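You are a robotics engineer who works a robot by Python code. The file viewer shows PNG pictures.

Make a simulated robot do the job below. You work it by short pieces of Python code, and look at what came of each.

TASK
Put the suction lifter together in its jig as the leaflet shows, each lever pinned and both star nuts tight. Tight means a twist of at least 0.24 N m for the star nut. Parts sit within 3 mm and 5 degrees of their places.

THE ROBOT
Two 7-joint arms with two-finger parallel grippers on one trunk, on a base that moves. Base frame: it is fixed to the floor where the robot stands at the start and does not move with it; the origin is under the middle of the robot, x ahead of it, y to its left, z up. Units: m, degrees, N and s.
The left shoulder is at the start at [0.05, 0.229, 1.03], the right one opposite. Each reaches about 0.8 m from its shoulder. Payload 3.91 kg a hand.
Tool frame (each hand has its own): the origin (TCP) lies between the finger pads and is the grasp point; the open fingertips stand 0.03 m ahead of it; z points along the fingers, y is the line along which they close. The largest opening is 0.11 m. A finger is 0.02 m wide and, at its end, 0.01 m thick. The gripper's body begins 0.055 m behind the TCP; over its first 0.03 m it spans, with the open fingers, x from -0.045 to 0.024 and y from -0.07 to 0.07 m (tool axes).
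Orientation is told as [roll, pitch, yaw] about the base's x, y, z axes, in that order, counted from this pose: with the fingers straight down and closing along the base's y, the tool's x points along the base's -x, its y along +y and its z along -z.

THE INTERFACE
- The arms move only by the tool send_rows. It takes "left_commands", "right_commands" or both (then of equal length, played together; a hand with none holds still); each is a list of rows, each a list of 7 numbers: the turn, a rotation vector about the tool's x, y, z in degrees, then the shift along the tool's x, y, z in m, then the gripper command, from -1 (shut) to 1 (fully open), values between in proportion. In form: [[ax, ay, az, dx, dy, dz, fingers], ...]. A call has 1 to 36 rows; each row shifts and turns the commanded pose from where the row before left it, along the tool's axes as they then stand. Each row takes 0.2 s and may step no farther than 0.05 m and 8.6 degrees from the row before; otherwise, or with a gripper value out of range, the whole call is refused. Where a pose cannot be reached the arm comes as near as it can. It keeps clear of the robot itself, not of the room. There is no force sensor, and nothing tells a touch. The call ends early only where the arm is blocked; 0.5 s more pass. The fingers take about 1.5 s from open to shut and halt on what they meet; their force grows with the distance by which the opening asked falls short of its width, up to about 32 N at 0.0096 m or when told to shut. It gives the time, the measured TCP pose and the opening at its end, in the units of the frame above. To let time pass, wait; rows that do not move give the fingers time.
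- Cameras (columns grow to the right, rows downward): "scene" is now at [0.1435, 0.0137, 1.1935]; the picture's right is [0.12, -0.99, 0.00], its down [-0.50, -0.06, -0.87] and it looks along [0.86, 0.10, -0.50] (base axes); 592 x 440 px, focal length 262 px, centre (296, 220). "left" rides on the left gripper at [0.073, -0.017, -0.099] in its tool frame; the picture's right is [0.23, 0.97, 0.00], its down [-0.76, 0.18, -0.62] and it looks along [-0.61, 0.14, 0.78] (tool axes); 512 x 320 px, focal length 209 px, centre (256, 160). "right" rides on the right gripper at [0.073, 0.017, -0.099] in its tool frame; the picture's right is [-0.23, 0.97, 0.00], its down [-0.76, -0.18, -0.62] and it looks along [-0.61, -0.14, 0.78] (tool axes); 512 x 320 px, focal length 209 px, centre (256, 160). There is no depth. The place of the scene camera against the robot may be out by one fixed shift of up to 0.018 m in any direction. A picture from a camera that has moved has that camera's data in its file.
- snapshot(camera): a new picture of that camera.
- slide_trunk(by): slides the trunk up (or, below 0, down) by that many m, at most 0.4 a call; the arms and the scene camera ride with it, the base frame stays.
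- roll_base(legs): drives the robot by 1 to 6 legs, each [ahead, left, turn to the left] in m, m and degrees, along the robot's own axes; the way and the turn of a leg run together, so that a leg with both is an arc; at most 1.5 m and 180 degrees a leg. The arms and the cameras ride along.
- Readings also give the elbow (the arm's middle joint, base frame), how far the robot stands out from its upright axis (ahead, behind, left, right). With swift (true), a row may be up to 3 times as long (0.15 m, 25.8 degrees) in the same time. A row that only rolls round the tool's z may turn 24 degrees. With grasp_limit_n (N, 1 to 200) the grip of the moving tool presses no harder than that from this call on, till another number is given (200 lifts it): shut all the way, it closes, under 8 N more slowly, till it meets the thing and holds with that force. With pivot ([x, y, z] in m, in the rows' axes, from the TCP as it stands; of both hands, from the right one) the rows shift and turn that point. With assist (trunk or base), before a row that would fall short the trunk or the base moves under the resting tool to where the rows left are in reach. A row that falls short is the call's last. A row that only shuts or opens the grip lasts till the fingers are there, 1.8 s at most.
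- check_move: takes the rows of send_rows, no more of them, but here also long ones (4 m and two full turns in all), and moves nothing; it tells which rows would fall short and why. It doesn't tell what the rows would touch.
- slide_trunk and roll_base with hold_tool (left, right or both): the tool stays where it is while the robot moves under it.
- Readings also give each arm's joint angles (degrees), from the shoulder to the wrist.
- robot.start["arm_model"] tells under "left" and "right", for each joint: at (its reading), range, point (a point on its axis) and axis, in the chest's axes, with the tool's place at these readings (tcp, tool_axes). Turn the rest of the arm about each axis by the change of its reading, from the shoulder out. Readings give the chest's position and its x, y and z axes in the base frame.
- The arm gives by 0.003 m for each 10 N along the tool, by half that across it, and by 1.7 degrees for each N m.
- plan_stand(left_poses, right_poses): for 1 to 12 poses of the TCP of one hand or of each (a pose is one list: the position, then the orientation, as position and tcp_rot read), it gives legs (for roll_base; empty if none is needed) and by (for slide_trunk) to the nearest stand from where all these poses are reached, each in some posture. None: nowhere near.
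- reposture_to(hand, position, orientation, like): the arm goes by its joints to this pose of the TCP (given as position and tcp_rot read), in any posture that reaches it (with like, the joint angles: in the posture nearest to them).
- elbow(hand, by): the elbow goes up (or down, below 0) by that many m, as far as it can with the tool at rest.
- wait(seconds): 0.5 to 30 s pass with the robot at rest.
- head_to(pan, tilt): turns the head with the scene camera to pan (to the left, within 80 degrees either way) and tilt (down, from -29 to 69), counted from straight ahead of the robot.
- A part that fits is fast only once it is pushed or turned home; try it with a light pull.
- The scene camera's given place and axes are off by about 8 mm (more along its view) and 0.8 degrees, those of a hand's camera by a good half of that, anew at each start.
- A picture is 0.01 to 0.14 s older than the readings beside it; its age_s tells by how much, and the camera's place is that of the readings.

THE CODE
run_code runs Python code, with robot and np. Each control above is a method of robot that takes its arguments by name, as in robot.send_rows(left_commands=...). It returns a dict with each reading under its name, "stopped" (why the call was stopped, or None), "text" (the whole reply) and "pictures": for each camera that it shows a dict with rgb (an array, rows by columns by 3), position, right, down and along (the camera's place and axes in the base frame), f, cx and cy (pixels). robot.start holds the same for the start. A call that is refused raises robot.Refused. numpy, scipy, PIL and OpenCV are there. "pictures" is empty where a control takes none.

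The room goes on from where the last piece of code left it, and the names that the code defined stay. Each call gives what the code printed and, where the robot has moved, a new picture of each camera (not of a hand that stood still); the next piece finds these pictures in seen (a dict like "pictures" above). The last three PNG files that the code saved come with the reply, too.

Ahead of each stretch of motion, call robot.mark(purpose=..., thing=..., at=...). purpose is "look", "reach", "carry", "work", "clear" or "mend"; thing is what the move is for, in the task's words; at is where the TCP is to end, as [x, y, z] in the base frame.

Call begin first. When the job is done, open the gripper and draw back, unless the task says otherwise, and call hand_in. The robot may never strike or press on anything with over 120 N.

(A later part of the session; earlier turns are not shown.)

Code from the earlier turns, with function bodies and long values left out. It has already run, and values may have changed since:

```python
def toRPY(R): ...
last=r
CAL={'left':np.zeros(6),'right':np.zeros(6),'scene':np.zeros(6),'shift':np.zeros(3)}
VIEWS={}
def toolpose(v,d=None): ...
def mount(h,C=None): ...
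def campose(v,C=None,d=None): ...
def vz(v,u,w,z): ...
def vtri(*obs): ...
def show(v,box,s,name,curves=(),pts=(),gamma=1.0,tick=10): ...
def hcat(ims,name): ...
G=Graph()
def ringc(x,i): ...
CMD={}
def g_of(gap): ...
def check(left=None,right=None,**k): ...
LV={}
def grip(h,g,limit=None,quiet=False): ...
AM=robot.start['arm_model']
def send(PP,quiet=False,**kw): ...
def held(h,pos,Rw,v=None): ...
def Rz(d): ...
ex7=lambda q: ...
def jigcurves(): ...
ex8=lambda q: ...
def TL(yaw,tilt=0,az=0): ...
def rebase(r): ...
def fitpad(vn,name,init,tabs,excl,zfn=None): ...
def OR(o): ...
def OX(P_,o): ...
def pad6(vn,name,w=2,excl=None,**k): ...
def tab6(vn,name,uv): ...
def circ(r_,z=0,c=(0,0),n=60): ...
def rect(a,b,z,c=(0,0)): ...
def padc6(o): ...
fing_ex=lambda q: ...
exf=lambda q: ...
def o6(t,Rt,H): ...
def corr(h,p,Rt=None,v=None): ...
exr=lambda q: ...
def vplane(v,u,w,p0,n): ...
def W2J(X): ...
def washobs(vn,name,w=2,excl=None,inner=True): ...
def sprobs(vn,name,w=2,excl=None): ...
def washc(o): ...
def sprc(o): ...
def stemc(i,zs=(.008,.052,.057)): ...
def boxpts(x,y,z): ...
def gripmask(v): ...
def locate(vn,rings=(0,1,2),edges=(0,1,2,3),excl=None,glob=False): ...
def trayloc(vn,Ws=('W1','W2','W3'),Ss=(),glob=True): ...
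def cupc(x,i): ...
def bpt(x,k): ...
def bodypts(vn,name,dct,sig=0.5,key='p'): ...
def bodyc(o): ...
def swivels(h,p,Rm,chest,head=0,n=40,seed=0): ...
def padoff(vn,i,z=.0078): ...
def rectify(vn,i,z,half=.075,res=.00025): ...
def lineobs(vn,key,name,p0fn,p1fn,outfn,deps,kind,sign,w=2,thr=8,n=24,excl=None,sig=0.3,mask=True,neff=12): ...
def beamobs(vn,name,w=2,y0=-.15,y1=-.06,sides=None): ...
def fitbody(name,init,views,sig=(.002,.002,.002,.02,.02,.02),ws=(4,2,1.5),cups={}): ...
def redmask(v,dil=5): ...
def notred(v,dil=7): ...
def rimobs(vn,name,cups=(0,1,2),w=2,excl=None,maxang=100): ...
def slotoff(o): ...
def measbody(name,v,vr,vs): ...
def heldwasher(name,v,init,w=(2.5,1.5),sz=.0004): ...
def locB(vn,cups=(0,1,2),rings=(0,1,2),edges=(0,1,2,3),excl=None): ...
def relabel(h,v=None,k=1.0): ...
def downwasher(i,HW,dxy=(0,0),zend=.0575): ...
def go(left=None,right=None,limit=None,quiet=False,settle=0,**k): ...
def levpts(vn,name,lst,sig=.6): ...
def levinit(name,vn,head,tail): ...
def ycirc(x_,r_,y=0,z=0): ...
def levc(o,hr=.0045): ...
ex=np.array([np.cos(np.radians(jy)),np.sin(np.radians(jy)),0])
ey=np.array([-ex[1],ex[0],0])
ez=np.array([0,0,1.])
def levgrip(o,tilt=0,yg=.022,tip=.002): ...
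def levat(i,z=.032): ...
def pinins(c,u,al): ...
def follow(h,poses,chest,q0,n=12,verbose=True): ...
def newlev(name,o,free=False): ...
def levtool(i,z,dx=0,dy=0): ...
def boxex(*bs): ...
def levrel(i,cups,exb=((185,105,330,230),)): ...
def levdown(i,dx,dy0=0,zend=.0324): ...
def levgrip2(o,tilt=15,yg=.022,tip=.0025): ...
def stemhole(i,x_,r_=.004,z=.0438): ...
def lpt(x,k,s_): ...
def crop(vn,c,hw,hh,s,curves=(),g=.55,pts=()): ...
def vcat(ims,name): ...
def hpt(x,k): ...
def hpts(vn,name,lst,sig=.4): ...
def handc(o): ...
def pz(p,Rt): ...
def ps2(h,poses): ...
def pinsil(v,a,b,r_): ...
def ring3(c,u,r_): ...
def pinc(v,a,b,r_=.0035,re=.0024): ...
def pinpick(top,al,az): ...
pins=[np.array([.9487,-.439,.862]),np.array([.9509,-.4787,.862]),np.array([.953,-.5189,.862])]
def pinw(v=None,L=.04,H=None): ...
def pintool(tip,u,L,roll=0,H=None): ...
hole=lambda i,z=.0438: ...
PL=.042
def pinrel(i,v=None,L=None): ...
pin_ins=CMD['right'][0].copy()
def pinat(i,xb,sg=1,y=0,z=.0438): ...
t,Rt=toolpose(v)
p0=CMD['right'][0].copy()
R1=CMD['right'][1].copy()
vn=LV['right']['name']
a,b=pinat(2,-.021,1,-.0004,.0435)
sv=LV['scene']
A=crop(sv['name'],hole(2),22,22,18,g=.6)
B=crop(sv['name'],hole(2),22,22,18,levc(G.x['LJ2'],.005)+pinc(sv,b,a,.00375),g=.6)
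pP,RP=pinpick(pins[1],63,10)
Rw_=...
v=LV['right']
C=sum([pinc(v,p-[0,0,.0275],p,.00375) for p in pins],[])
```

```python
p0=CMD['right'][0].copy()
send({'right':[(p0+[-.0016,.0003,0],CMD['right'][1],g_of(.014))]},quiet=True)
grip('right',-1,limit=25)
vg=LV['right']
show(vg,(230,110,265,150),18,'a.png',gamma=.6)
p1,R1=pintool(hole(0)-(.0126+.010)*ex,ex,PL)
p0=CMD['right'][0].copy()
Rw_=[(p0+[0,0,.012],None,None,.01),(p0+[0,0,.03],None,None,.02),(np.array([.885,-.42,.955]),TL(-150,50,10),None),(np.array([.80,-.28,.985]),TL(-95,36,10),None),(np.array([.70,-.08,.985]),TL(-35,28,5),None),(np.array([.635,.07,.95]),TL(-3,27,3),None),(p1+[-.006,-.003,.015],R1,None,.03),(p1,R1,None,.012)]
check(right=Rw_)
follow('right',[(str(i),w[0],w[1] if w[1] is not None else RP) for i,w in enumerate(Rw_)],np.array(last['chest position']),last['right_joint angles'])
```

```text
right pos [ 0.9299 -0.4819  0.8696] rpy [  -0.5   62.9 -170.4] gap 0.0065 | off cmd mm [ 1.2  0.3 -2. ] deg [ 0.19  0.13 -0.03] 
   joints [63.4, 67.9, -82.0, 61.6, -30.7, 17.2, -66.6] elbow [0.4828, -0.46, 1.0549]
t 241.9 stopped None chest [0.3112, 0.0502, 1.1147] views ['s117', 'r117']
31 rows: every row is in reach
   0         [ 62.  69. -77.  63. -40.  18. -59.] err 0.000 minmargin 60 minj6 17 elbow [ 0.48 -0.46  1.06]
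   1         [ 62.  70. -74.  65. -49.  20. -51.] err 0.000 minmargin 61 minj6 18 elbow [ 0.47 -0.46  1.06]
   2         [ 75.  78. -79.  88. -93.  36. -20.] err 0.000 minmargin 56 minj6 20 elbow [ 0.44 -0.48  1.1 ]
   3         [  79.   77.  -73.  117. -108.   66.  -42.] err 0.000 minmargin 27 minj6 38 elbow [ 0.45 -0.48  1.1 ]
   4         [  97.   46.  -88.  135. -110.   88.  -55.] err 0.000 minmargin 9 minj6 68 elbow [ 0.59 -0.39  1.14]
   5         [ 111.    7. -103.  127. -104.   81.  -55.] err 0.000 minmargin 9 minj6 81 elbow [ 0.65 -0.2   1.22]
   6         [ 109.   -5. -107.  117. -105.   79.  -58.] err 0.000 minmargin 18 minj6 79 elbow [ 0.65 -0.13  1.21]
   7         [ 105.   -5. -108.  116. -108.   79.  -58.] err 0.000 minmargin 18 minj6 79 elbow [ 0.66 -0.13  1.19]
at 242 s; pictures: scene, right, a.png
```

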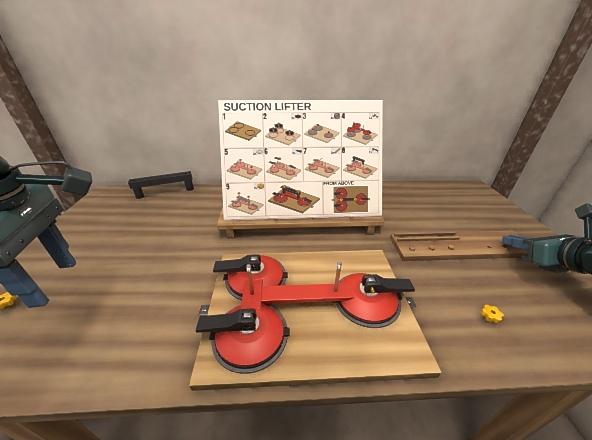

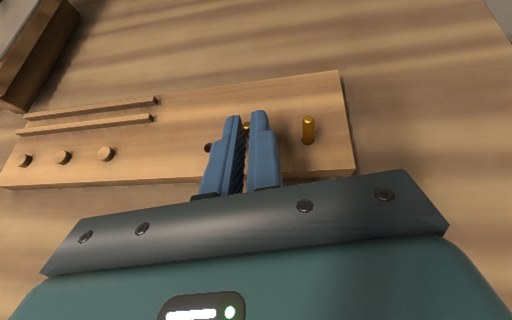

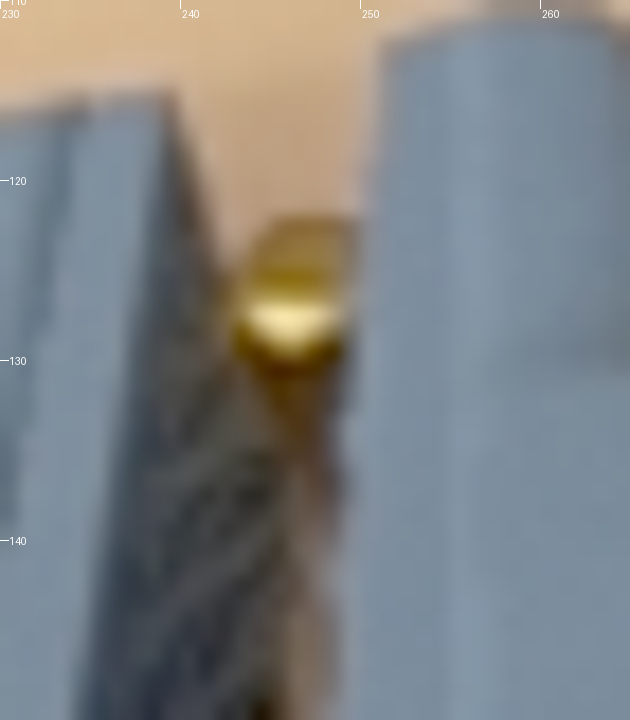

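```python
def pinheld(vg,uv):
    H=held('right',vz(vg,*uv,.862),np.eye(3),vg);T=H[0].copy();T[1]=0
    z=H[1][:,2].copy();z[1]=0;z/=np.linalg.norm(z);Rm=np.stack([np.cross([0,1.,0],z),[0,1.,0],z],1)
    print('T',H[0],'u',-z);return T,Rm
HP=pinheld(vg,(247.1,125.9))
p1,R1=pintool(hole(0)-(.0126+.010)*ex,ex,PL);p1=p1+[.002,0,.0005]
Rw_[-2]=(p1+[-.006,-.003,.015],R1,None,.03);Rw_[-1]=(p1,R1,None,.012)
robot.mark(purpose='carry',thing='pin',at=p1.tolist())
go(right=Rw_,settle=2)
vn=LV['right']['name'];locB(vn,cups=(0,),rings=(0,1,2),excl=boxex((195,105,290,230)));a,b=pinrel(0)
A=show(vn,(230,110,265,150),14,None,gamma=.6)
B=show(vn,(170,50,390,200),5,None,levc(G.x['LJ0'],.005)+jigcurves(),gamma=.7)
hcat([A,B],'a.png')
```

```text
T [ 0.0034 -0.0001  0.0234] u [-0.8903 -0.      0.4554]
right pos [0.6374 0.1276 0.9021] rpy [  0.4 -26.9   2.4] gap 0.0065 | off cmd mm [-1.2  0.9 -0.8] deg [ 0.33  0.19 -0.18] 
   joints [108.2, -5.9, -109.5, 115.6, -107.0, 76.0, -57.2] elbow [0.6527, -0.1277, 1.2047]
t 248.6 stopped None chest [0.311, 0.0504, 1.1145] views ['s118', 'r118']
r118 n 138 mad 0.98 d [-0.6  0.3  0.1] sd [0.1 0.1 0.1] pose [0.6369 0.1279 0.9022] ('off cmd', array([-1.7,  1.2, -0.7]))
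pin back [-64.41   1.24  43.6 ] tip [-22.42   1.02  43.35]
at 249 s; pictures: scene, right, a.png
```

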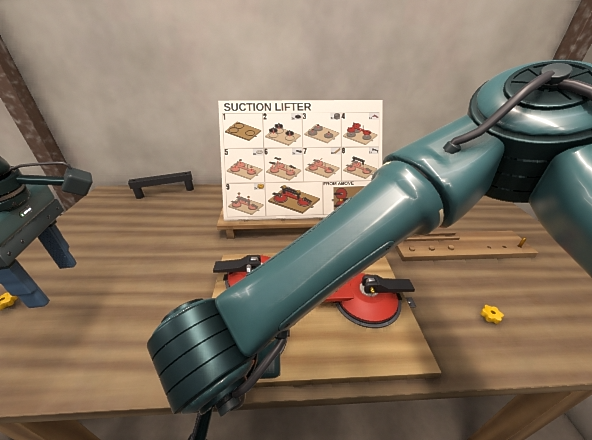

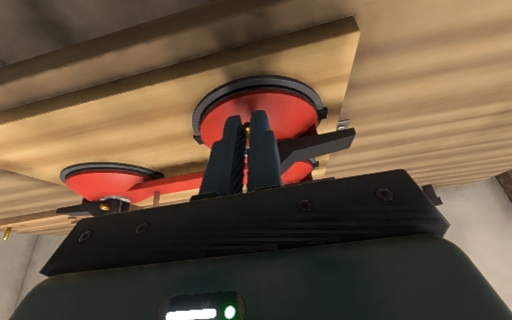

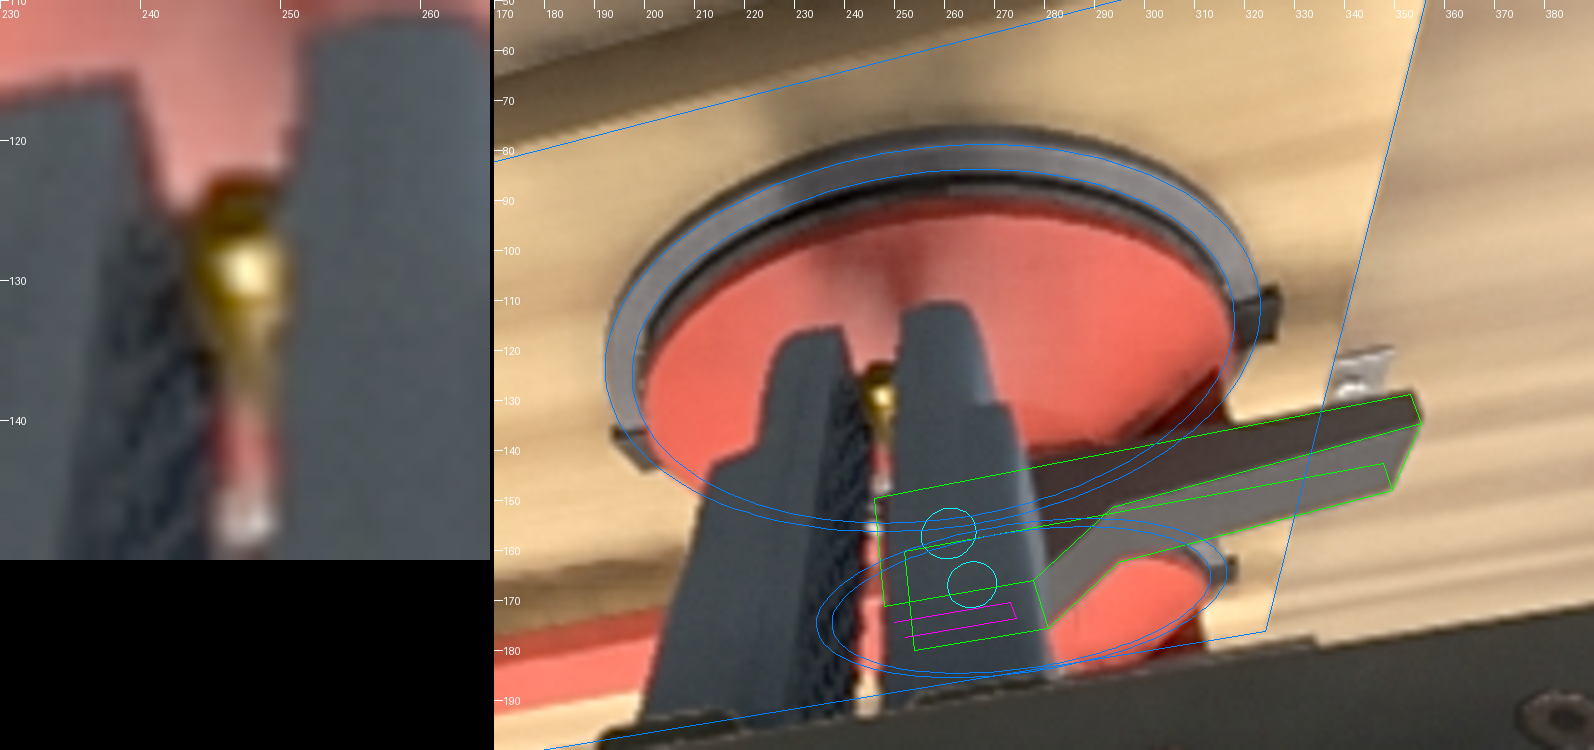

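```python
def pinstep(i,sg,wps,cups,rings,lev,ex_=((195,105,290,230),)):
    p0=CMD['right'][0].copy();go(right=[(p0+d,None,None,s) for d,s in wps],settle=2)
    vn=LV['right']['name'];locB(vn,cups=cups,rings=rings,excl=boxex(*ex_));a,b=pinrel(i)
    A=show(vn,(230,110,265,150),14,None,gamma=.6)
    B=show(vn,(150,40,390,200),4.5,None,levc(G.x[lev],.005),gamma=.7)
    hcat([A,B],'a.png');return W2J(b)-ringc(G.x,i)
dl=-.0009*ey+.0001*ez
robot.mark(purpose='work',thing='pin',at=(CMD['right'][0]+dl+.031*ex).tolist())
tip=pinstep(0,1,[(dl+.005*ex,.005),(dl+.016*ex,.003)],(0,),(0,2),'LJ0')
```

```text
right pos [0.6548 0.1274 0.9041] rpy [  0.4 -26.9   2.4] gap 0.0065 | off cmd mm [0.2 0.8 1.1] deg [ 0.39  0.16 -0.18] 
   joints [108.0, -4.6, -110.1, 113.5, -107.0, 74.9, -60.2] elbow [0.6553, -0.1344, 1.2032]
t 250.5 stopped None chest [0.311, 0.0504, 1.1145] views ['s119', 'r119']
r119 n 134 mad 1.00 d [-1.5  0.3 -1.1] sd [0.1 0.1 0.1] pose [0.6533 0.1277 0.903 ] ('off cmd', array([-1.4,  1.1,  0. ]))
pin back [-48.02   0.24  44.4 ] tip [-6.02  0.03 44.21]
at 251 s; pictures: scene, right, a.png
```

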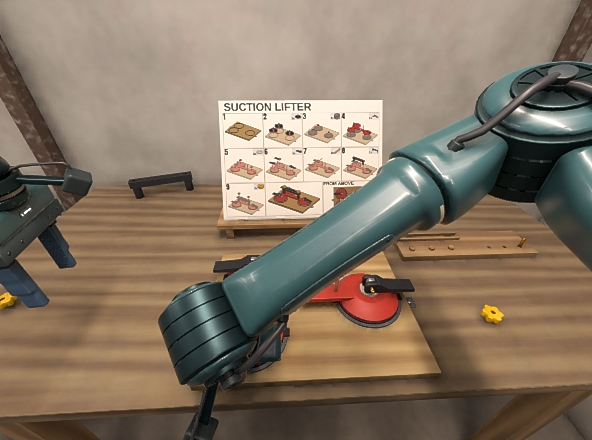

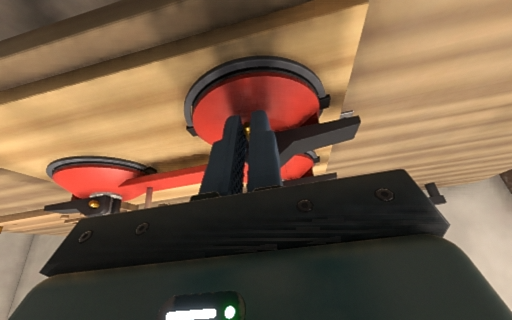

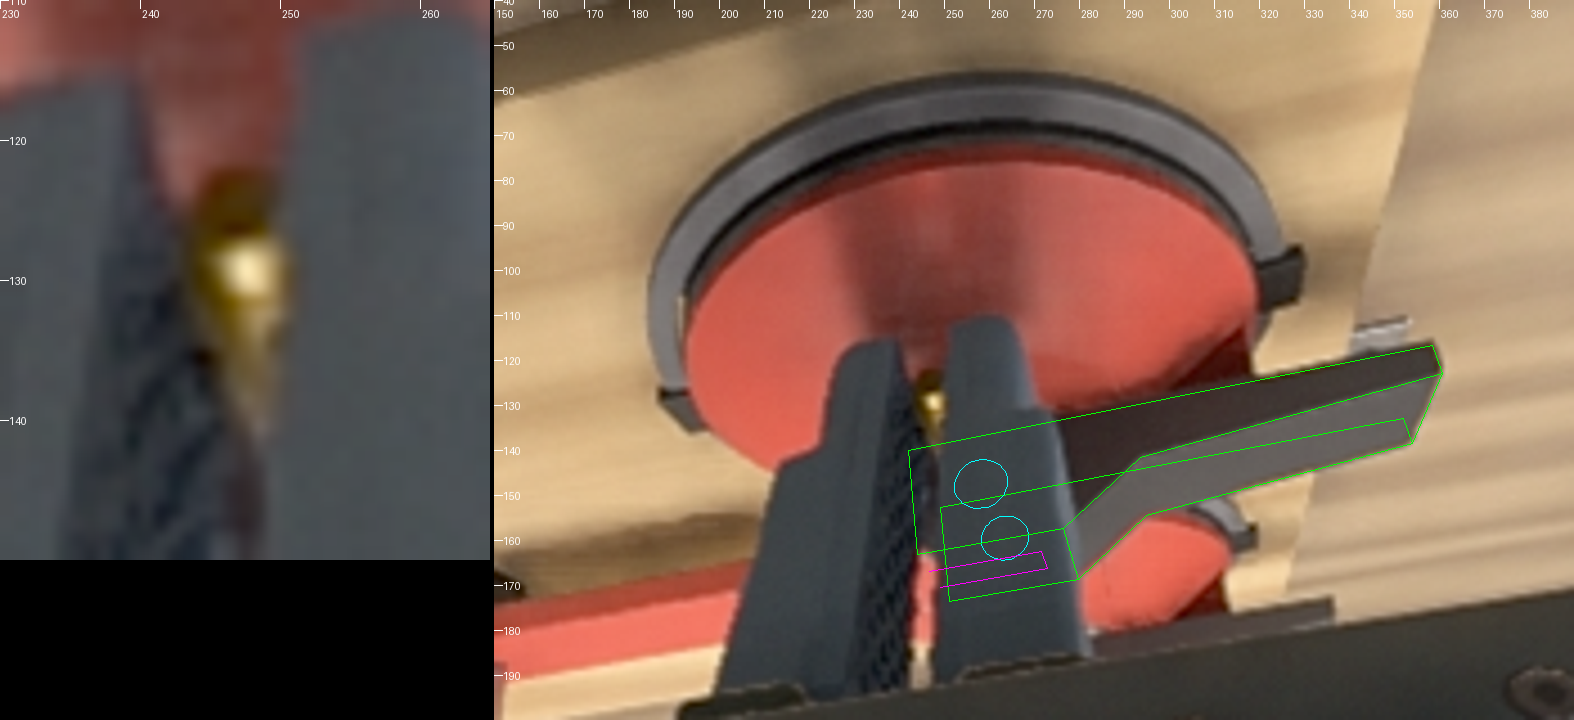

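```python
dl=-.0005*ez
tip=pinstep(0,1,[(dl+.003*ex,.003),(dl+.015*ex,.003)],(0,),(0,2),'LJ0')
```

```text
right pos [0.6699 0.1278 0.902 ] rpy [ -0.  -27.3   2.9] gap 0.0065 | off cmd mm [ 0.3  0.5 -0.5] deg [ 0.01 -0.21  0.06] 
   joints [107.8, -4.1, -110.7, 111.4, -107.2, 74.1, -62.9] elbow [0.6573, -0.135, 1.2024]
t 252.6 stopped None chest [0.311, 0.0505, 1.1145] views ['s120', 'r120']
r120 n 135 mad 0.81 d [-1.7  0.5  0.4] sd [0.1 0.1 0.1] pose [0.6682 0.1283 0.9024] ('off cmd', array([-1.4,  1. , -0.1]))
pin back [-32.9    0.06  43.79] tip [ 9.1   0.01 43.84]
at 253 s; pictures: scene, right, a.png
```

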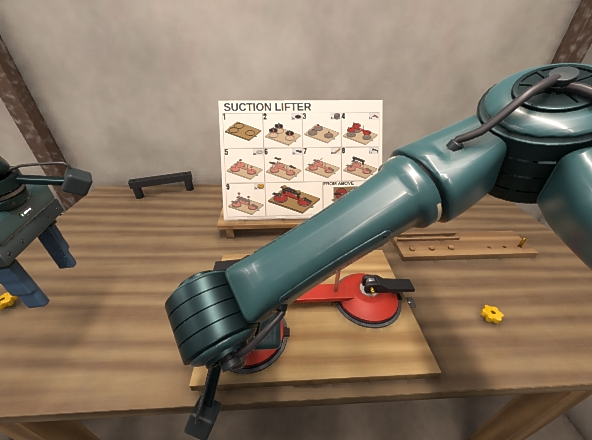

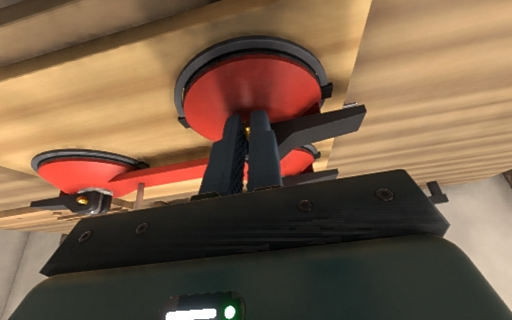

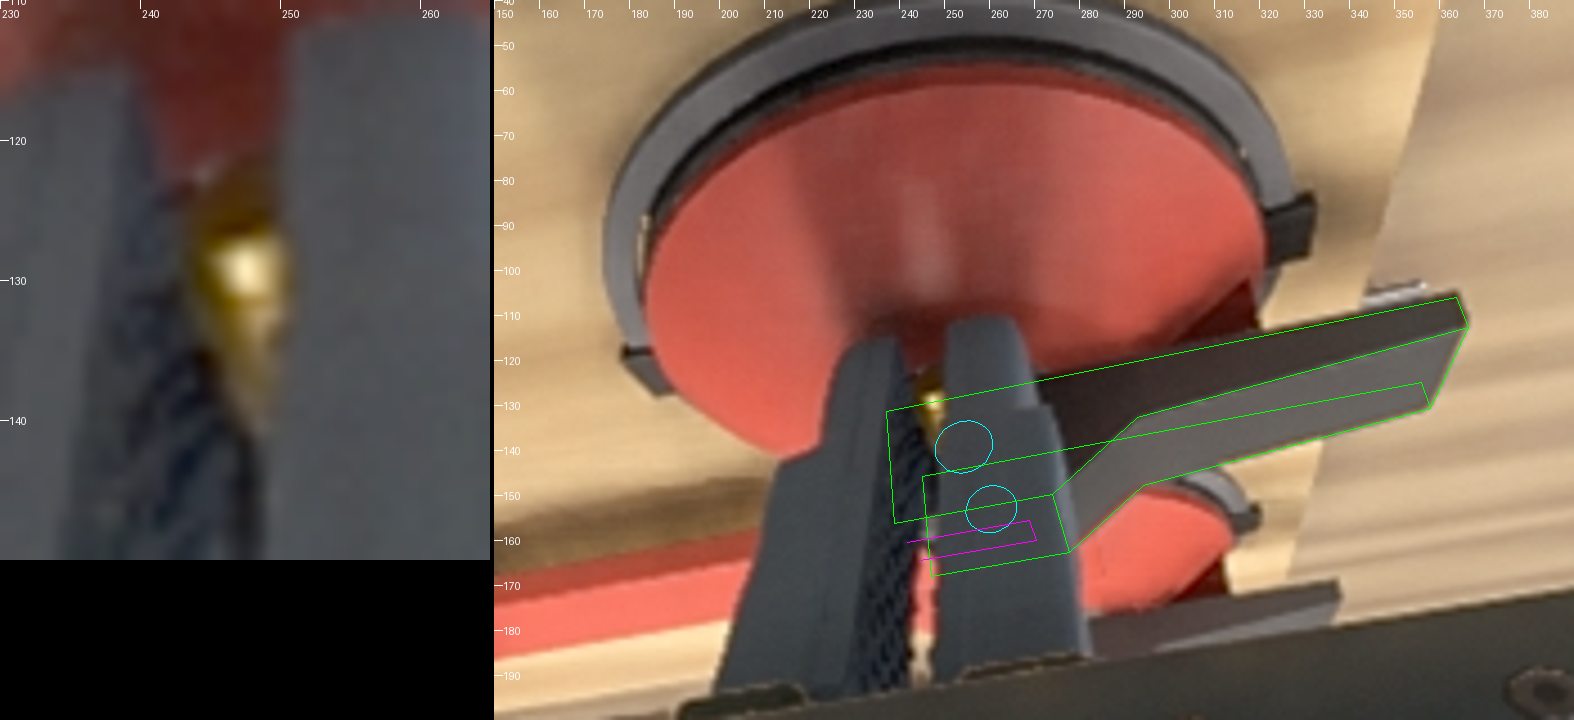

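```python
def pinpush(u,back,dz):
    p=CMD['right'][0].copy()
    grip('right',g_of(.014),quiet=True)
    go(right=[(p-.019*u+dz*ez,None,None,.01)],quiet=True)
    grip('right',-1,limit=25,quiet=True)
    go(right=[(p-.0155*u+dz*ez,None,None,.004),(p-back*u+dz*ez,None,None,.003)],settle=2)
pinpush(ex,.0031,-.0003)
vn=LV['right']['name'];locB(vn,cups=(0,),rings=(0,2),excl=boxex((195,105,290,230)));v=LV['right']
t,Rt=toolpose(v);print('finger corner',((W2J(t+Rt@[-.01,0,.031])-ringc(G.x,0))*1000).round(1))
```

```text
right pos [0.6659 0.1271 0.9016] rpy [  0.1 -27.3   2.8] gap 0.0 | off cmd mm [-0.6 -0.1 -0.6] deg [ 0.08 -0.16  0.05] 
   joints [107.7, -4.2, -110.7, 112.0, -107.4, 74.3, -62.1] elbow [0.6559, -0.1385, 1.2023]
t 257.1 stopped None chest [0.311, 0.0504, 1.1145] views ['s124', 'r124']
r124 n 127 mad 0.72 d [-1.4  0.2 -0. ] sd [0.1 0.1 0.1] pose [0.6645 0.1273 0.9016] ('off cmd', array([-2. ,  0.1, -0.6]))
finger corner [-21.3  -0.8  42.3]
at 257 s; pictures: scene, right
```

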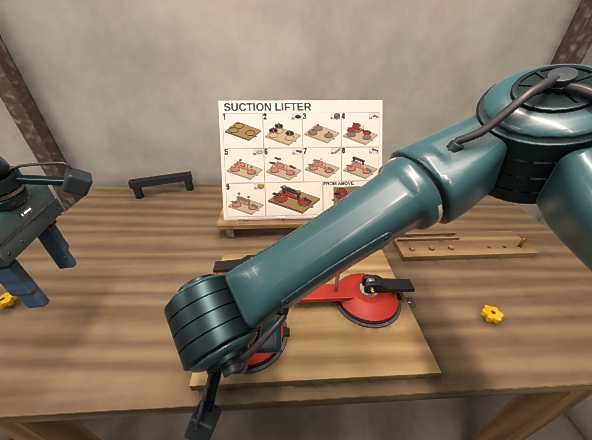

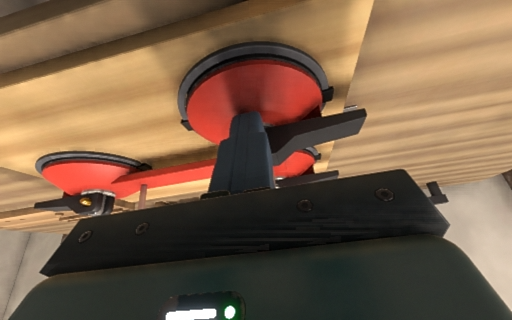

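```python
p0=CMD['right'][0].copy();R1=CMD['right'][1].copy()
robot.mark(purpose='clear',thing='pin',at=[.655,.06,.945])
go(right=[(p0-.012*ex+.003*ez,None,g_of(.008),.012),(np.array([.655,.06,.945]),Rz(-15)@R1,g_of(.022))],settle=1)
vn=LV['right']['name'];locB(vn,cups=(0,),rings=(0,2),excl=boxex((185,105,300,230)));v=LV['right']
a,b=pinat(0,-.021,1,0,.0435)
A=crop(vn,hole(0),40,35,11,g=.6)
B=crop(vn,hole(0),40,35,11,levc(G.x['LJ0'],.005)+pinc(v,b,a,.00375),g=.6)
hcat([A,B],'a.png')
def cambox(h,v,sv,lo=(-.016,-.016,-.03),hi=(.016,.016,0.0)):
    t,Rc=campose(v);C=[]
    for z in(lo[2],hi[2]): C.append(t+np.array([[lo[0],lo[1],z],[hi[0],lo[1],z],[hi[0],hi[1],z],[lo[0],hi[1],z],[lo[0],lo[1],z]])@Rc.T)
    return C
A=crop('s114',campose(VIEWS['r114'])[0],45,45,6,cambox('right',VIEWS['r114'],None),g=.6)
B=crop('s106',campose(VIEWS['l104'])[0],45,45,6,cambox('left',VIEWS['l104'],None),g=.6)
C=crop('s88',campose(VIEWS['l88'])[0],45,45,6,cambox('left',VIEWS['l88'],None),g=.6)
hcat([A,B,C],'b.png')
A=show('s86',(340,105,395,270),6,None,gamma=1);B=show('s99',(355,90,410,245),6,None,gamma=1);C=show('s54',(440,100,495,270),6,None,gamma=1)
hcat([A,B,C],'c.png')
```

```text
right pos [0.6533 0.0607 0.9454] rpy [  0.3 -27.1 -12.1] gap 0.0222 | off cmd mm [-1.7  0.7  0.4] deg [ 0.24 -0.02  0.21] 
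   joints [113.8, 4.9, -107.1, 122.1, -99.1, 81.5, -50.6] elbow [0.6455, -0.1848, 1.2349]
t 259.0 stopped None chest [0.311, 0.0503, 1.1143] views ['s125', 'r125']
r125 n 97 mad 1.10 d [-1.3  0.4 -0.4] sd [0.1 0.2 0.2] pose [0.652  0.0611 0.945 ] ('off cmd', array([-3. ,  1.1,  0. ]))
at 259 s; pictures: scene, right, a.png, b.png, c.png
```

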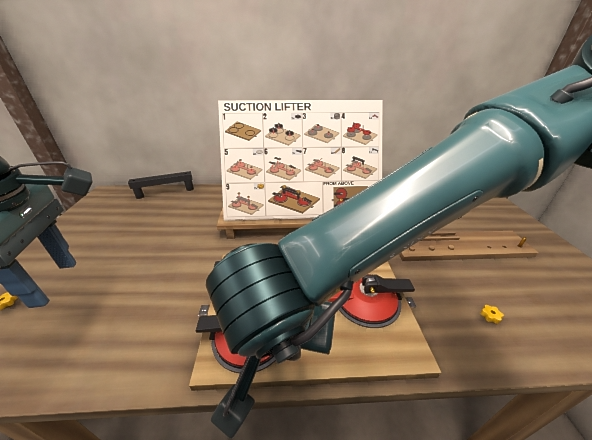

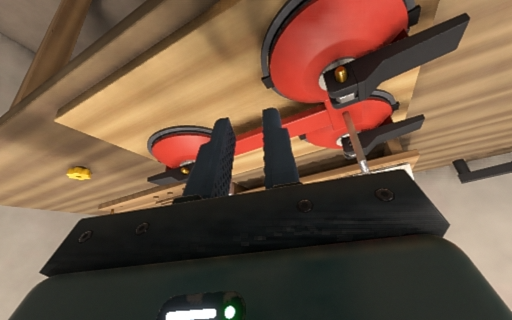

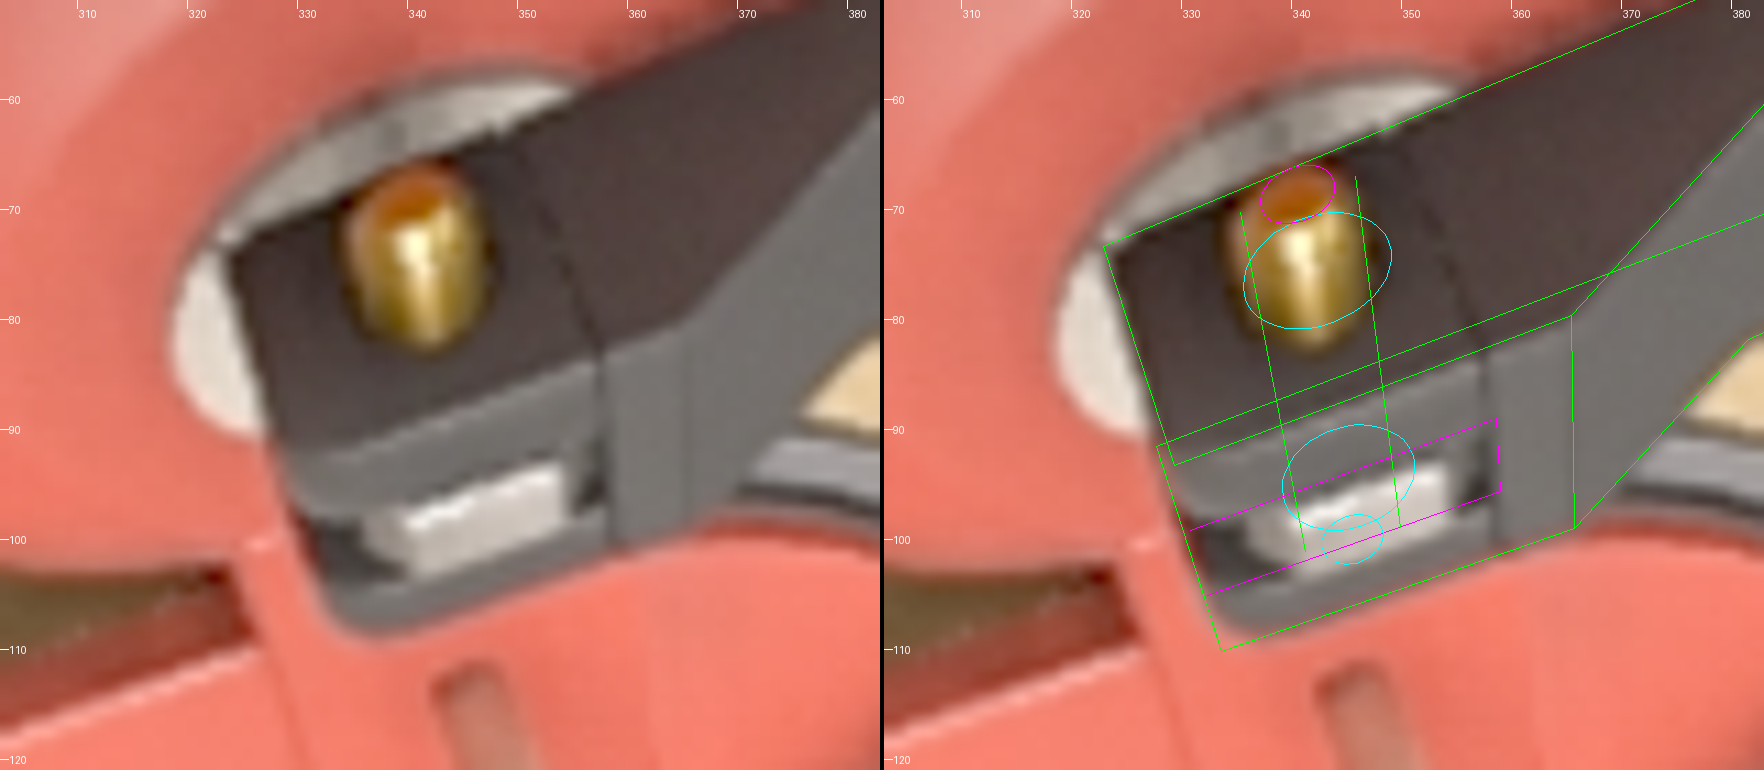

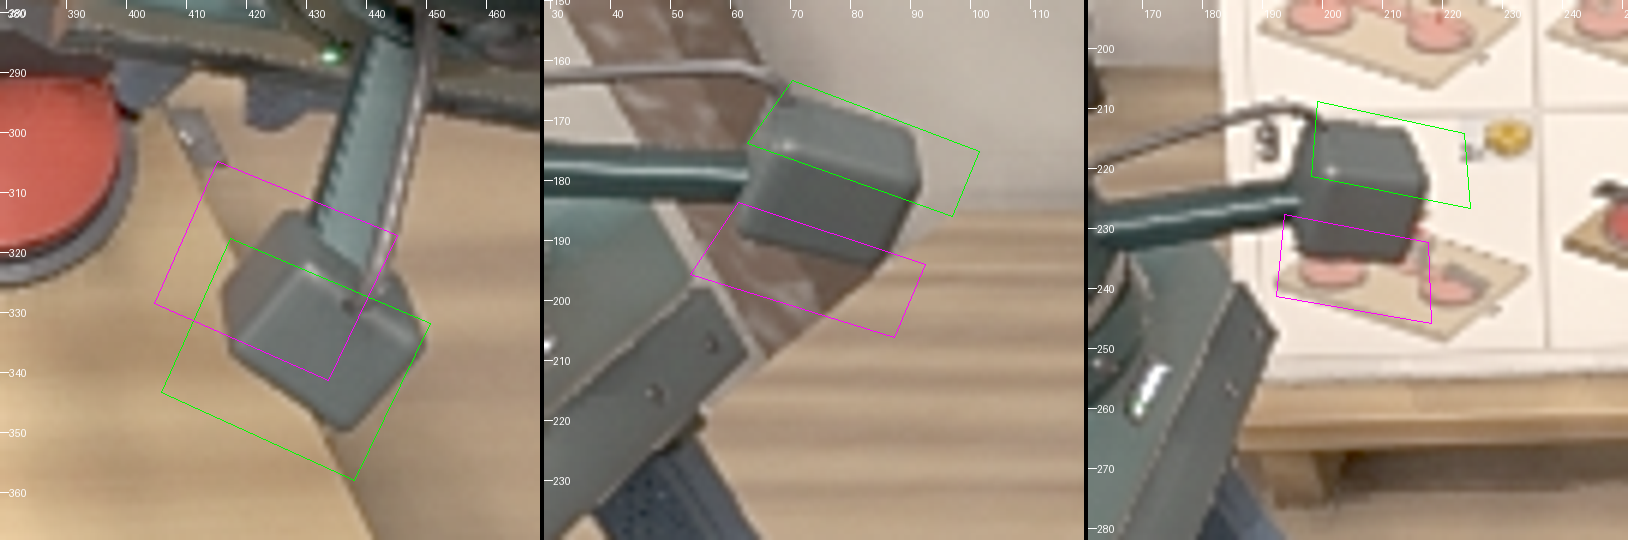

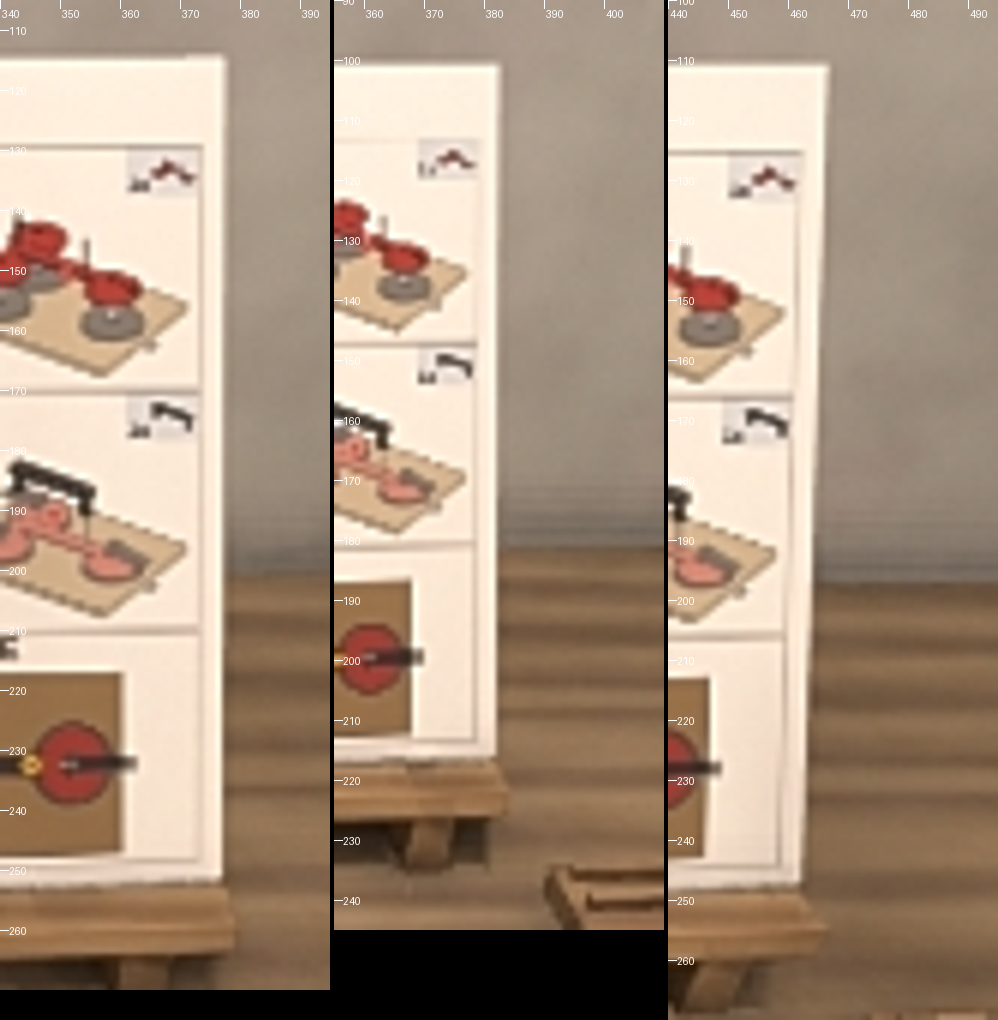

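```python
BTL=np.array([1.1616,.2476,1.1333]);BBL=np.array([1.0087,.2391,.8716])
BTR=vtri(('s86',377.5,114.3),('s99',382.6,100.7),('s54',466.8,110.8));BBR=vtri(('s86',377,251.5),('s99',382,216.2),('s54',462.3,247));print(BTR,BBR)
Q=np.array([BTL,BBL,BTR[0],BBR[0]]);bc=Q.mean(0);bn=np.linalg.svd(Q-bc)[2][2];bn*=-np.sign(bn[0]);print(bn,(Q-bc)@bn)
def handpts(h,p,Rt):
    mt,mR=mount(h,CAL);cb=np.array([[a,b,c] for a in(-.013,.013) for b in(-.013,.013) for c in(-.029,-.004)])
    cam=p+(mt+cb@mR.T)@Rt.T
    body=p+np.array([[a,b,c] for a in(-.047,.026) for b in(-.07,.07) for c in(-.055,-.11)])@Rt.T
    return cam,body
print('wrist at',np.array(AM['right']['TR']).T@(AM['right']['pt'][5]-np.array(AM['right']['tcp'])))
for al in(63,68,72):
    a=np.radians(al);H=(np.array([.003,0,.0235]),np.array([[np.cos(a),0,np.sin(a)],[0,1,0],[-np.sin(a),0,np.cos(a)]]).T@np.eye(3))
    z=np.array([np.sin(a),0,-np.cos(a)]);H=(H[0],np.stack([np.cross([0,1.,0],z),[0,1.,0],z],1))
    p,Rt=pintool(hole(1)+(.0126+.006)*ex,-ex,PL,H=H);cam,body=handpts('right',p,Rt);w=p-.26*Rt[:,2]
    print(al,p,toRPY(Rt),'cam',((cam-bc)@bn).min().round(3),'body',((body-bc)@bn).min().round(3),'wrist',w.round(3),((w-bc)@bn).round(3))
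    for b in((.45,.12),(.45,.18),(.43,.2),(.42,.25)):
        s=swivels('right',p,Rt,np.array([*b,1.11]),n=8);print('    ',b,len(s),max(s,key=lambda a:a[1]) if s else None)
    for az in(0,8):
        pp,Rp=pinpick(pins[2],al,az);s=swivels('right',pp,Rp,np.array(last['chest position']),n=8);print('   pick',az,len(s),max(s,key=lambda a:a[1]) if s else None,'low',handpts('right',pp,Rp)[1][:,2].min().round(3))
```

```text
(array([ 1.1796, -0.1727,  1.1344]), [0.0003, 0.0003, 0.0002]) (array([ 1.0311, -0.1821,  0.8737]), [0.0004, 0.0005, 0.0009])
[-0.8649 -0.0396  0.5004] [-0.0008  0.0008  0.0008 -0.0008]
wrist at [-0.      0.0001 -0.19  ]
63 [0.9113 0.1402 0.9023] [   0.      -27.     -177.2012] cam 0.009 body 0.081 wrist [1.029 0.146 1.134] 0.118
     (0.45, 0.12) 5 (np.float64(1.14), 21, [96.0, -2.0, -112.0, 55.0, -51.0, 94.0, 49.0])
     (0.45, 0.18) 5 (np.float64(1.15), 23, [98.0, 8.0, -113.0, 65.0, -53.0, 92.0, 48.0])
     (0.43, 0.2) 5 (np.float64(1.14), 20, [98.0, 9.0, -113.0, 61.0, -53.0, 95.0, 43.0])
     (0.42, 0.25) 5 (np.float64(1.14), 19, [98.0, 15.0, -114.0, 62.0, -55.0, 96.0, 39.0])
   pick 0 5 (np.float64(1.04), 58, [57.0, 67.0, -71.0, 60.0, -59.0, 13.0, -39.0]) low 0.854
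   pick 8 5 (np.float64(1.05), 49, [61.0, 65.0, -76.0, 51.0, -30.0, 23.0, -70.0]) low 0.854
68 [0.9093 0.1401 0.9029] [   0.      -22.     -177.2012] cam 0.022 body 0.088 wrist [1.007 0.145 1.144] 0.143
     (0.45, 0.12) 5 (np.float64(1.15), 23, [99.0, 0.0, -112.0, 62.0, -54.0, 88.0, 52.0])
     (0.45, 0.18) 5 (np.float64(1.16), 28, [100.0, 10.0, -113.0, 72.0, -55.0, 87.0, 51.0])
     (0.43, 0.2) 5 (np.float64(1.15), 26, [100.0, 11.0, -113.0, 67.0, -56.0, 89.0, 46.0])
     (0.42, 0.25) 5 (np.float64(1.15), 24, [100.0, 18.0, -114.0, 69.0, -58.0, 91.0, 42.0])
   pick 0 5 (np.float64(1.09), 25, [85.0, 66.0, -122.0, 60.0, -118.0, -13.0, 41.0]) low 0.846
   pick 8 5 (np.float64(1.03), 49, [51.0, 64.0, -62.0, 51.0, -27.0, 23.0, -79.0]) low 0.846
72 [0.9077 0.14   0.9033] [   0.      -18.     -177.2012] cam 0.032 body 0.094 wrist [0.988 0.144 1.151] 0.162
     (0.45, 0.12) 5 (np.float64(1.16), 25, [101.0, 2.0, -113.0, 67.0, -56.0, 84.0, 55.0])
     (0.45, 0.18) 5 (np.float64(1.17), 32, [102.0, 12.0, -114.0, 76.0, -58.0, 83.0, 53.0])
     (0.43, 0.2) 5 (np.float64(1.16), 30, [101.0, 13.0, -114.0, 72.0, -58.0, 85.0, 49.0])
     (0.42, 0.25) 5 (np.float64(1.16), 29, [102.0, 20.0, -114.0, 74.0, -60.0, 86.0, 45.0])
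   pick 0 5 (np.float64(1.06), 32, [66.0, 67.0, -93.0, 59.0, -132.0, -12.0, 43.0]) low 0.84
   pick 8 5 (np.float64(0.99), 48, [39.0, 59.0, -38.0, 50.0, -39.0, 26.0, -79.0]) low 0.84
at 259 s; pictures: none, as the robot has not moved
```

```python
PT=np.array([.003,0,.0235])
pP,RP=pinpick(pins[2],68,9)
Rw_=[(np.array([.70,-.09,.985]),TL(-42,28,5),None),(np.array([.80,-.32,.98]),TL(-98,38,10),None),(np.array([.86,-.48,.93]),TL(-152,56,10),None),(pP-.03*RP[:,2]+[0,0,.008],RP,None,.03),(pP+[0,.0003,.0015],RP,None,.015)]
check(right=Rw_)
robot.mark(purpose='reach',thing='pin',at=pP.tolist())
go(right=Rw_,settle=2)
v=LV['right']
show(v,(170,80,350,180),7,'a.png',pinc(v,pins[2]-[0,0,.0275],pins[2],.00375),gamma=.8)
print(held('right',pins[2],np.eye(3))[0])
```

```text
27 rows: every row is in reach
right pos [ 0.9301 -0.5221  0.8683] rpy [  -0.1   68.1 -171.1] gap 0.0222 | off cmd mm [-0.3  0.1 -1.2] deg [ 0.07 -0.12  0.04] 
   joints [62.3, 64.9, -83.7, 49.5, -1.2, 23.9, -94.8] elbow [0.497, -0.4499, 1.0461]
t 264.9 stopped None chest [0.3101, 0.05, 1.1173] views ['s126', 'r126']
[0.0027 0.0005 0.0238]
at 265 s; pictures: scene, right, a.png
```

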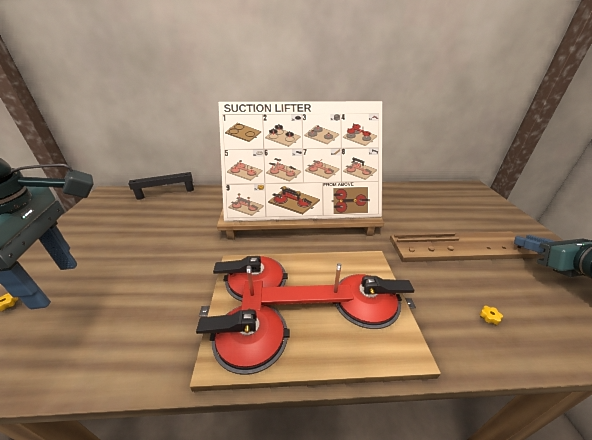

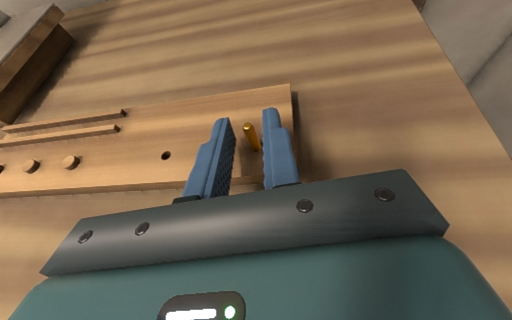

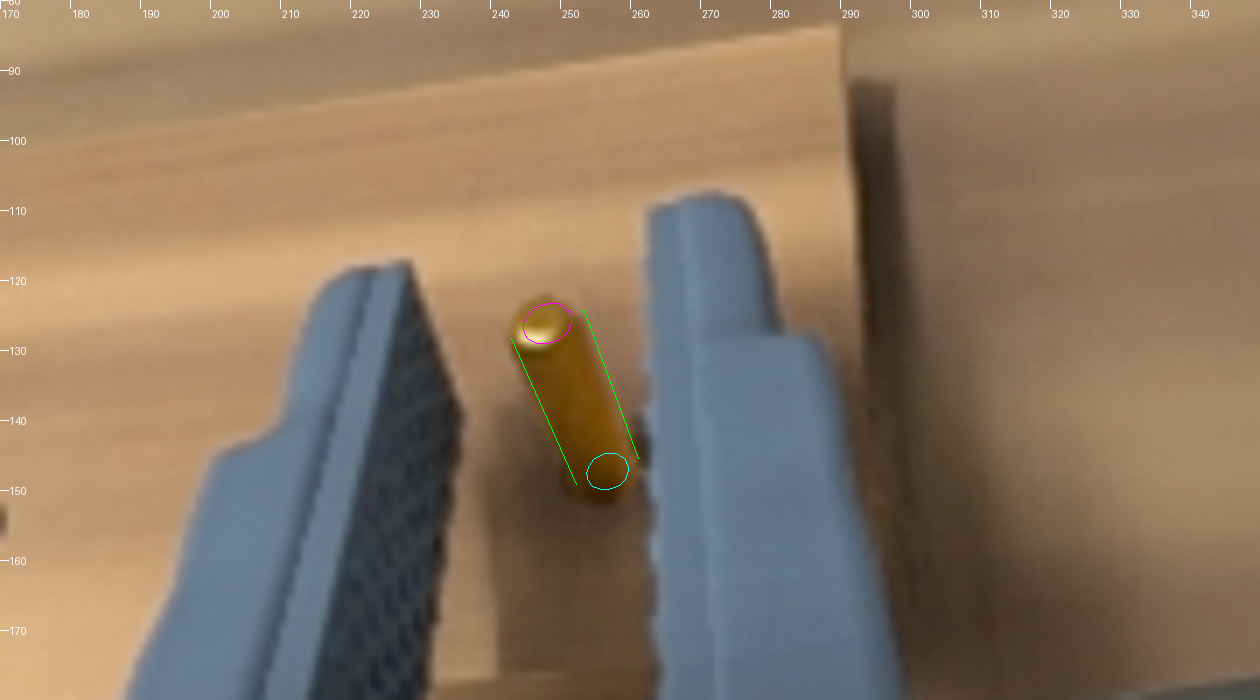

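```python
grip('right',-1,limit=25);vg=LV['right']
p0=CMD['right'][0].copy()
Rc_=TL(182.8,8,182.8)
Rw_=[(p0+[0,0,.012],None,None,.01),(p0+[0,0,.03],None,None,.02),(np.array([.895,-.47,.95]),TL(-173,44,9),None),(np.array([.83,-.30,.985]),TL(-176,14,5),None),(np.array([.785,-.13,.985]),Rc_,None)]
check(right=Rw_)
robot.mark(purpose='carry',thing='pin',at=[.909,.14,.903])
go(right=Rw_)
A=show(vg,(230,110,265,150),18,None,gamma=.6);B=show(LV['right'],(230,110,265,150),18,None,gamma=.6);hcat([A,B],'a.png')
```

```text
right pos [ 0.9302 -0.5218  0.8683] rpy [  -0.1   68.1 -171.1] gap 0.0067 | off cmd mm [-0.2  0.4 -1.2] deg [ 0.07 -0.11  0.05] 
   joints [62.3, 64.9, -83.7, 49.5, -1.3, 23.9, -94.8] elbow [0.497, -0.4499, 1.0461]
t 266.0 stopped None chest [0.3101, 0.05, 1.1173] views ['s127', 'r127']
16 rows: every row is in reach
right pos [ 0.7862 -0.1297  0.9851] rpy [  -0.1   -7.8 -177. ] gap 0.0067 | off cmd mm [1.2 0.3 0.1] deg [ 0.14 -0.23  0.15] 
   joints [115.9, 34.9, -116.7, 90.8, -63.1, 84.6, 45.2] elbow [0.6013, -0.344, 1.2236]
t 270.2 stopped None chest [0.3099, 0.0507, 1.1147] views ['s128', 'r128']
at 270 s; pictures: scene, right, a.png
```

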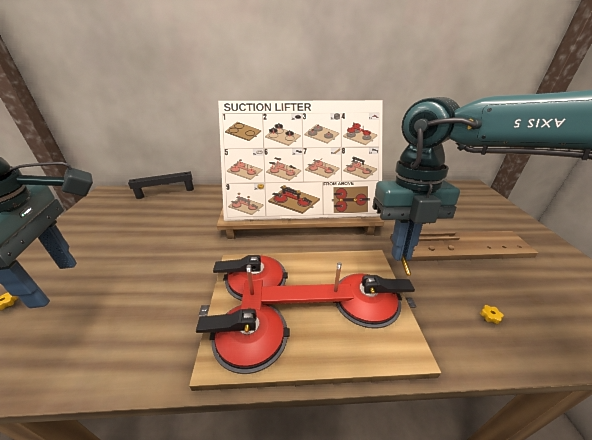

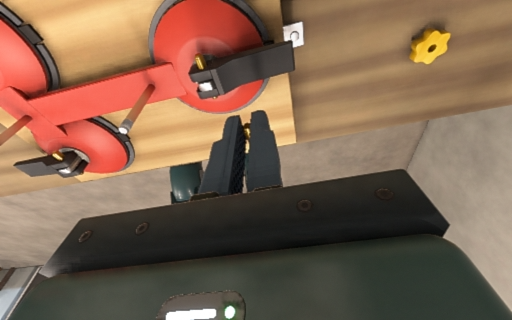

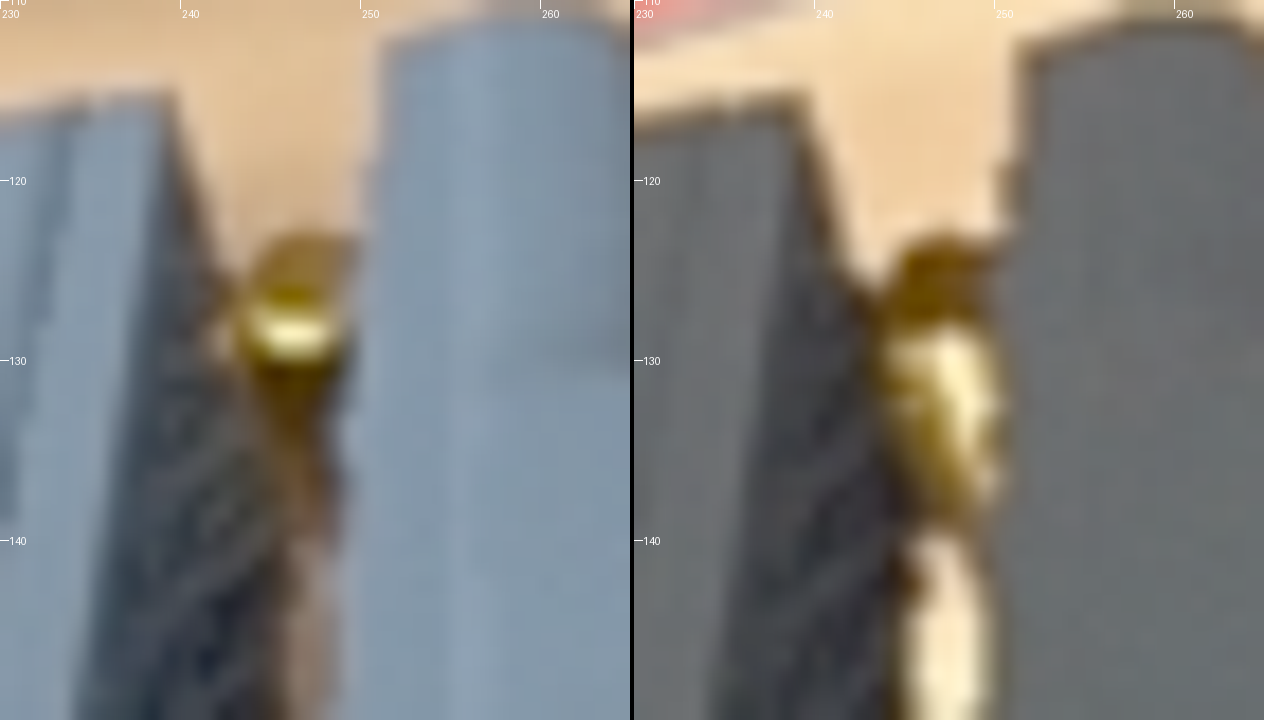

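```python
HP=pinheld(vg,(247.2,126.4))
r=robot.roll_base(legs=[[.121,.169,0]]);rebase(r)
locB('r128',rings=(0,1,2),excl=boxex((195,105,290,230)));v=VIEWS['r128']
a,b=pinat(2,-.021,1,-.0004,.0435);a0,b0=pinat(0,-.021,1,0,.0435)
A=crop('r128',hole(2),32,32,12,levc(G.x['LJ2'],.005)+pinc(v,b,a,.00375),g=.6)
B=crop('r128',hole(0),32,32,12,levc(G.x['LJ0'],.005)+pinc(v,b0,a0,.00375),g=.6)
hcat([A,B],'a.png')
v=LV['right'];locB(v['name'],rings=(0,1,2),excl=boxex((195,105,290,230)))
a,b=pinw(L=PL);sv=LV['scene']
A=crop(v['name'],hole(1),40,40,10,levc(G.x['LJ1'],.005),g=.6)
B=crop(sv['name'],b,22,22,18,pinc(sv,b,a,.00375),g=.6)
hcat([A,B],'b.png')
```

```text
T [ 0.0027 -0.0002  0.0238] u [-0.928  -0.      0.3727]
left pos [0.8209 0.558  1.0077] rpy [ 0.   0.1 99.7] gap 0.0604 | off cmd mm [0. 0. 0.] deg [0. 0. 0.] 
   joints [105.2, 73.3, -91.7, 113.7, -80.6, 99.9, -39.1] elbow [0.586, 0.7414, 1.1456]
right pos [0.9058 0.0368 0.9847] rpy [  -0.1   -7.8 -177.1] gap 0.0067 | off cmd mm [0. 0. 0.] deg [0. 0. 0.] 
   joints [115.9, 34.9, -116.8, 90.8, -63.1, 84.6, 45.2] elbow [0.7232, -0.1728, 1.2237]
t 272.4 stopped None chest [0.4312, 0.2188, 1.1143] views ['s129', 'l129', 'r129']
[0.428, 0.2155, -0.1]
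r128 n 110 mad 0.40 d [ 0.4 -1.3 -0.3] sd [0.2 0.1 0.2] pose [ 0.7866 -0.131   0.9847] ('off cmd', array([ 1.6, -1. , -0.3]))
r129 n 160 mad 0.88 d [ 1.  -0.3  0.7] sd [0.1 0.2 0.1] pose [0.9068 0.0366 0.9854] ('off cmd', array([121.8, 166.6,   0.4]))
at 272 s; pictures: scene, right, left, a.png, b.png
```

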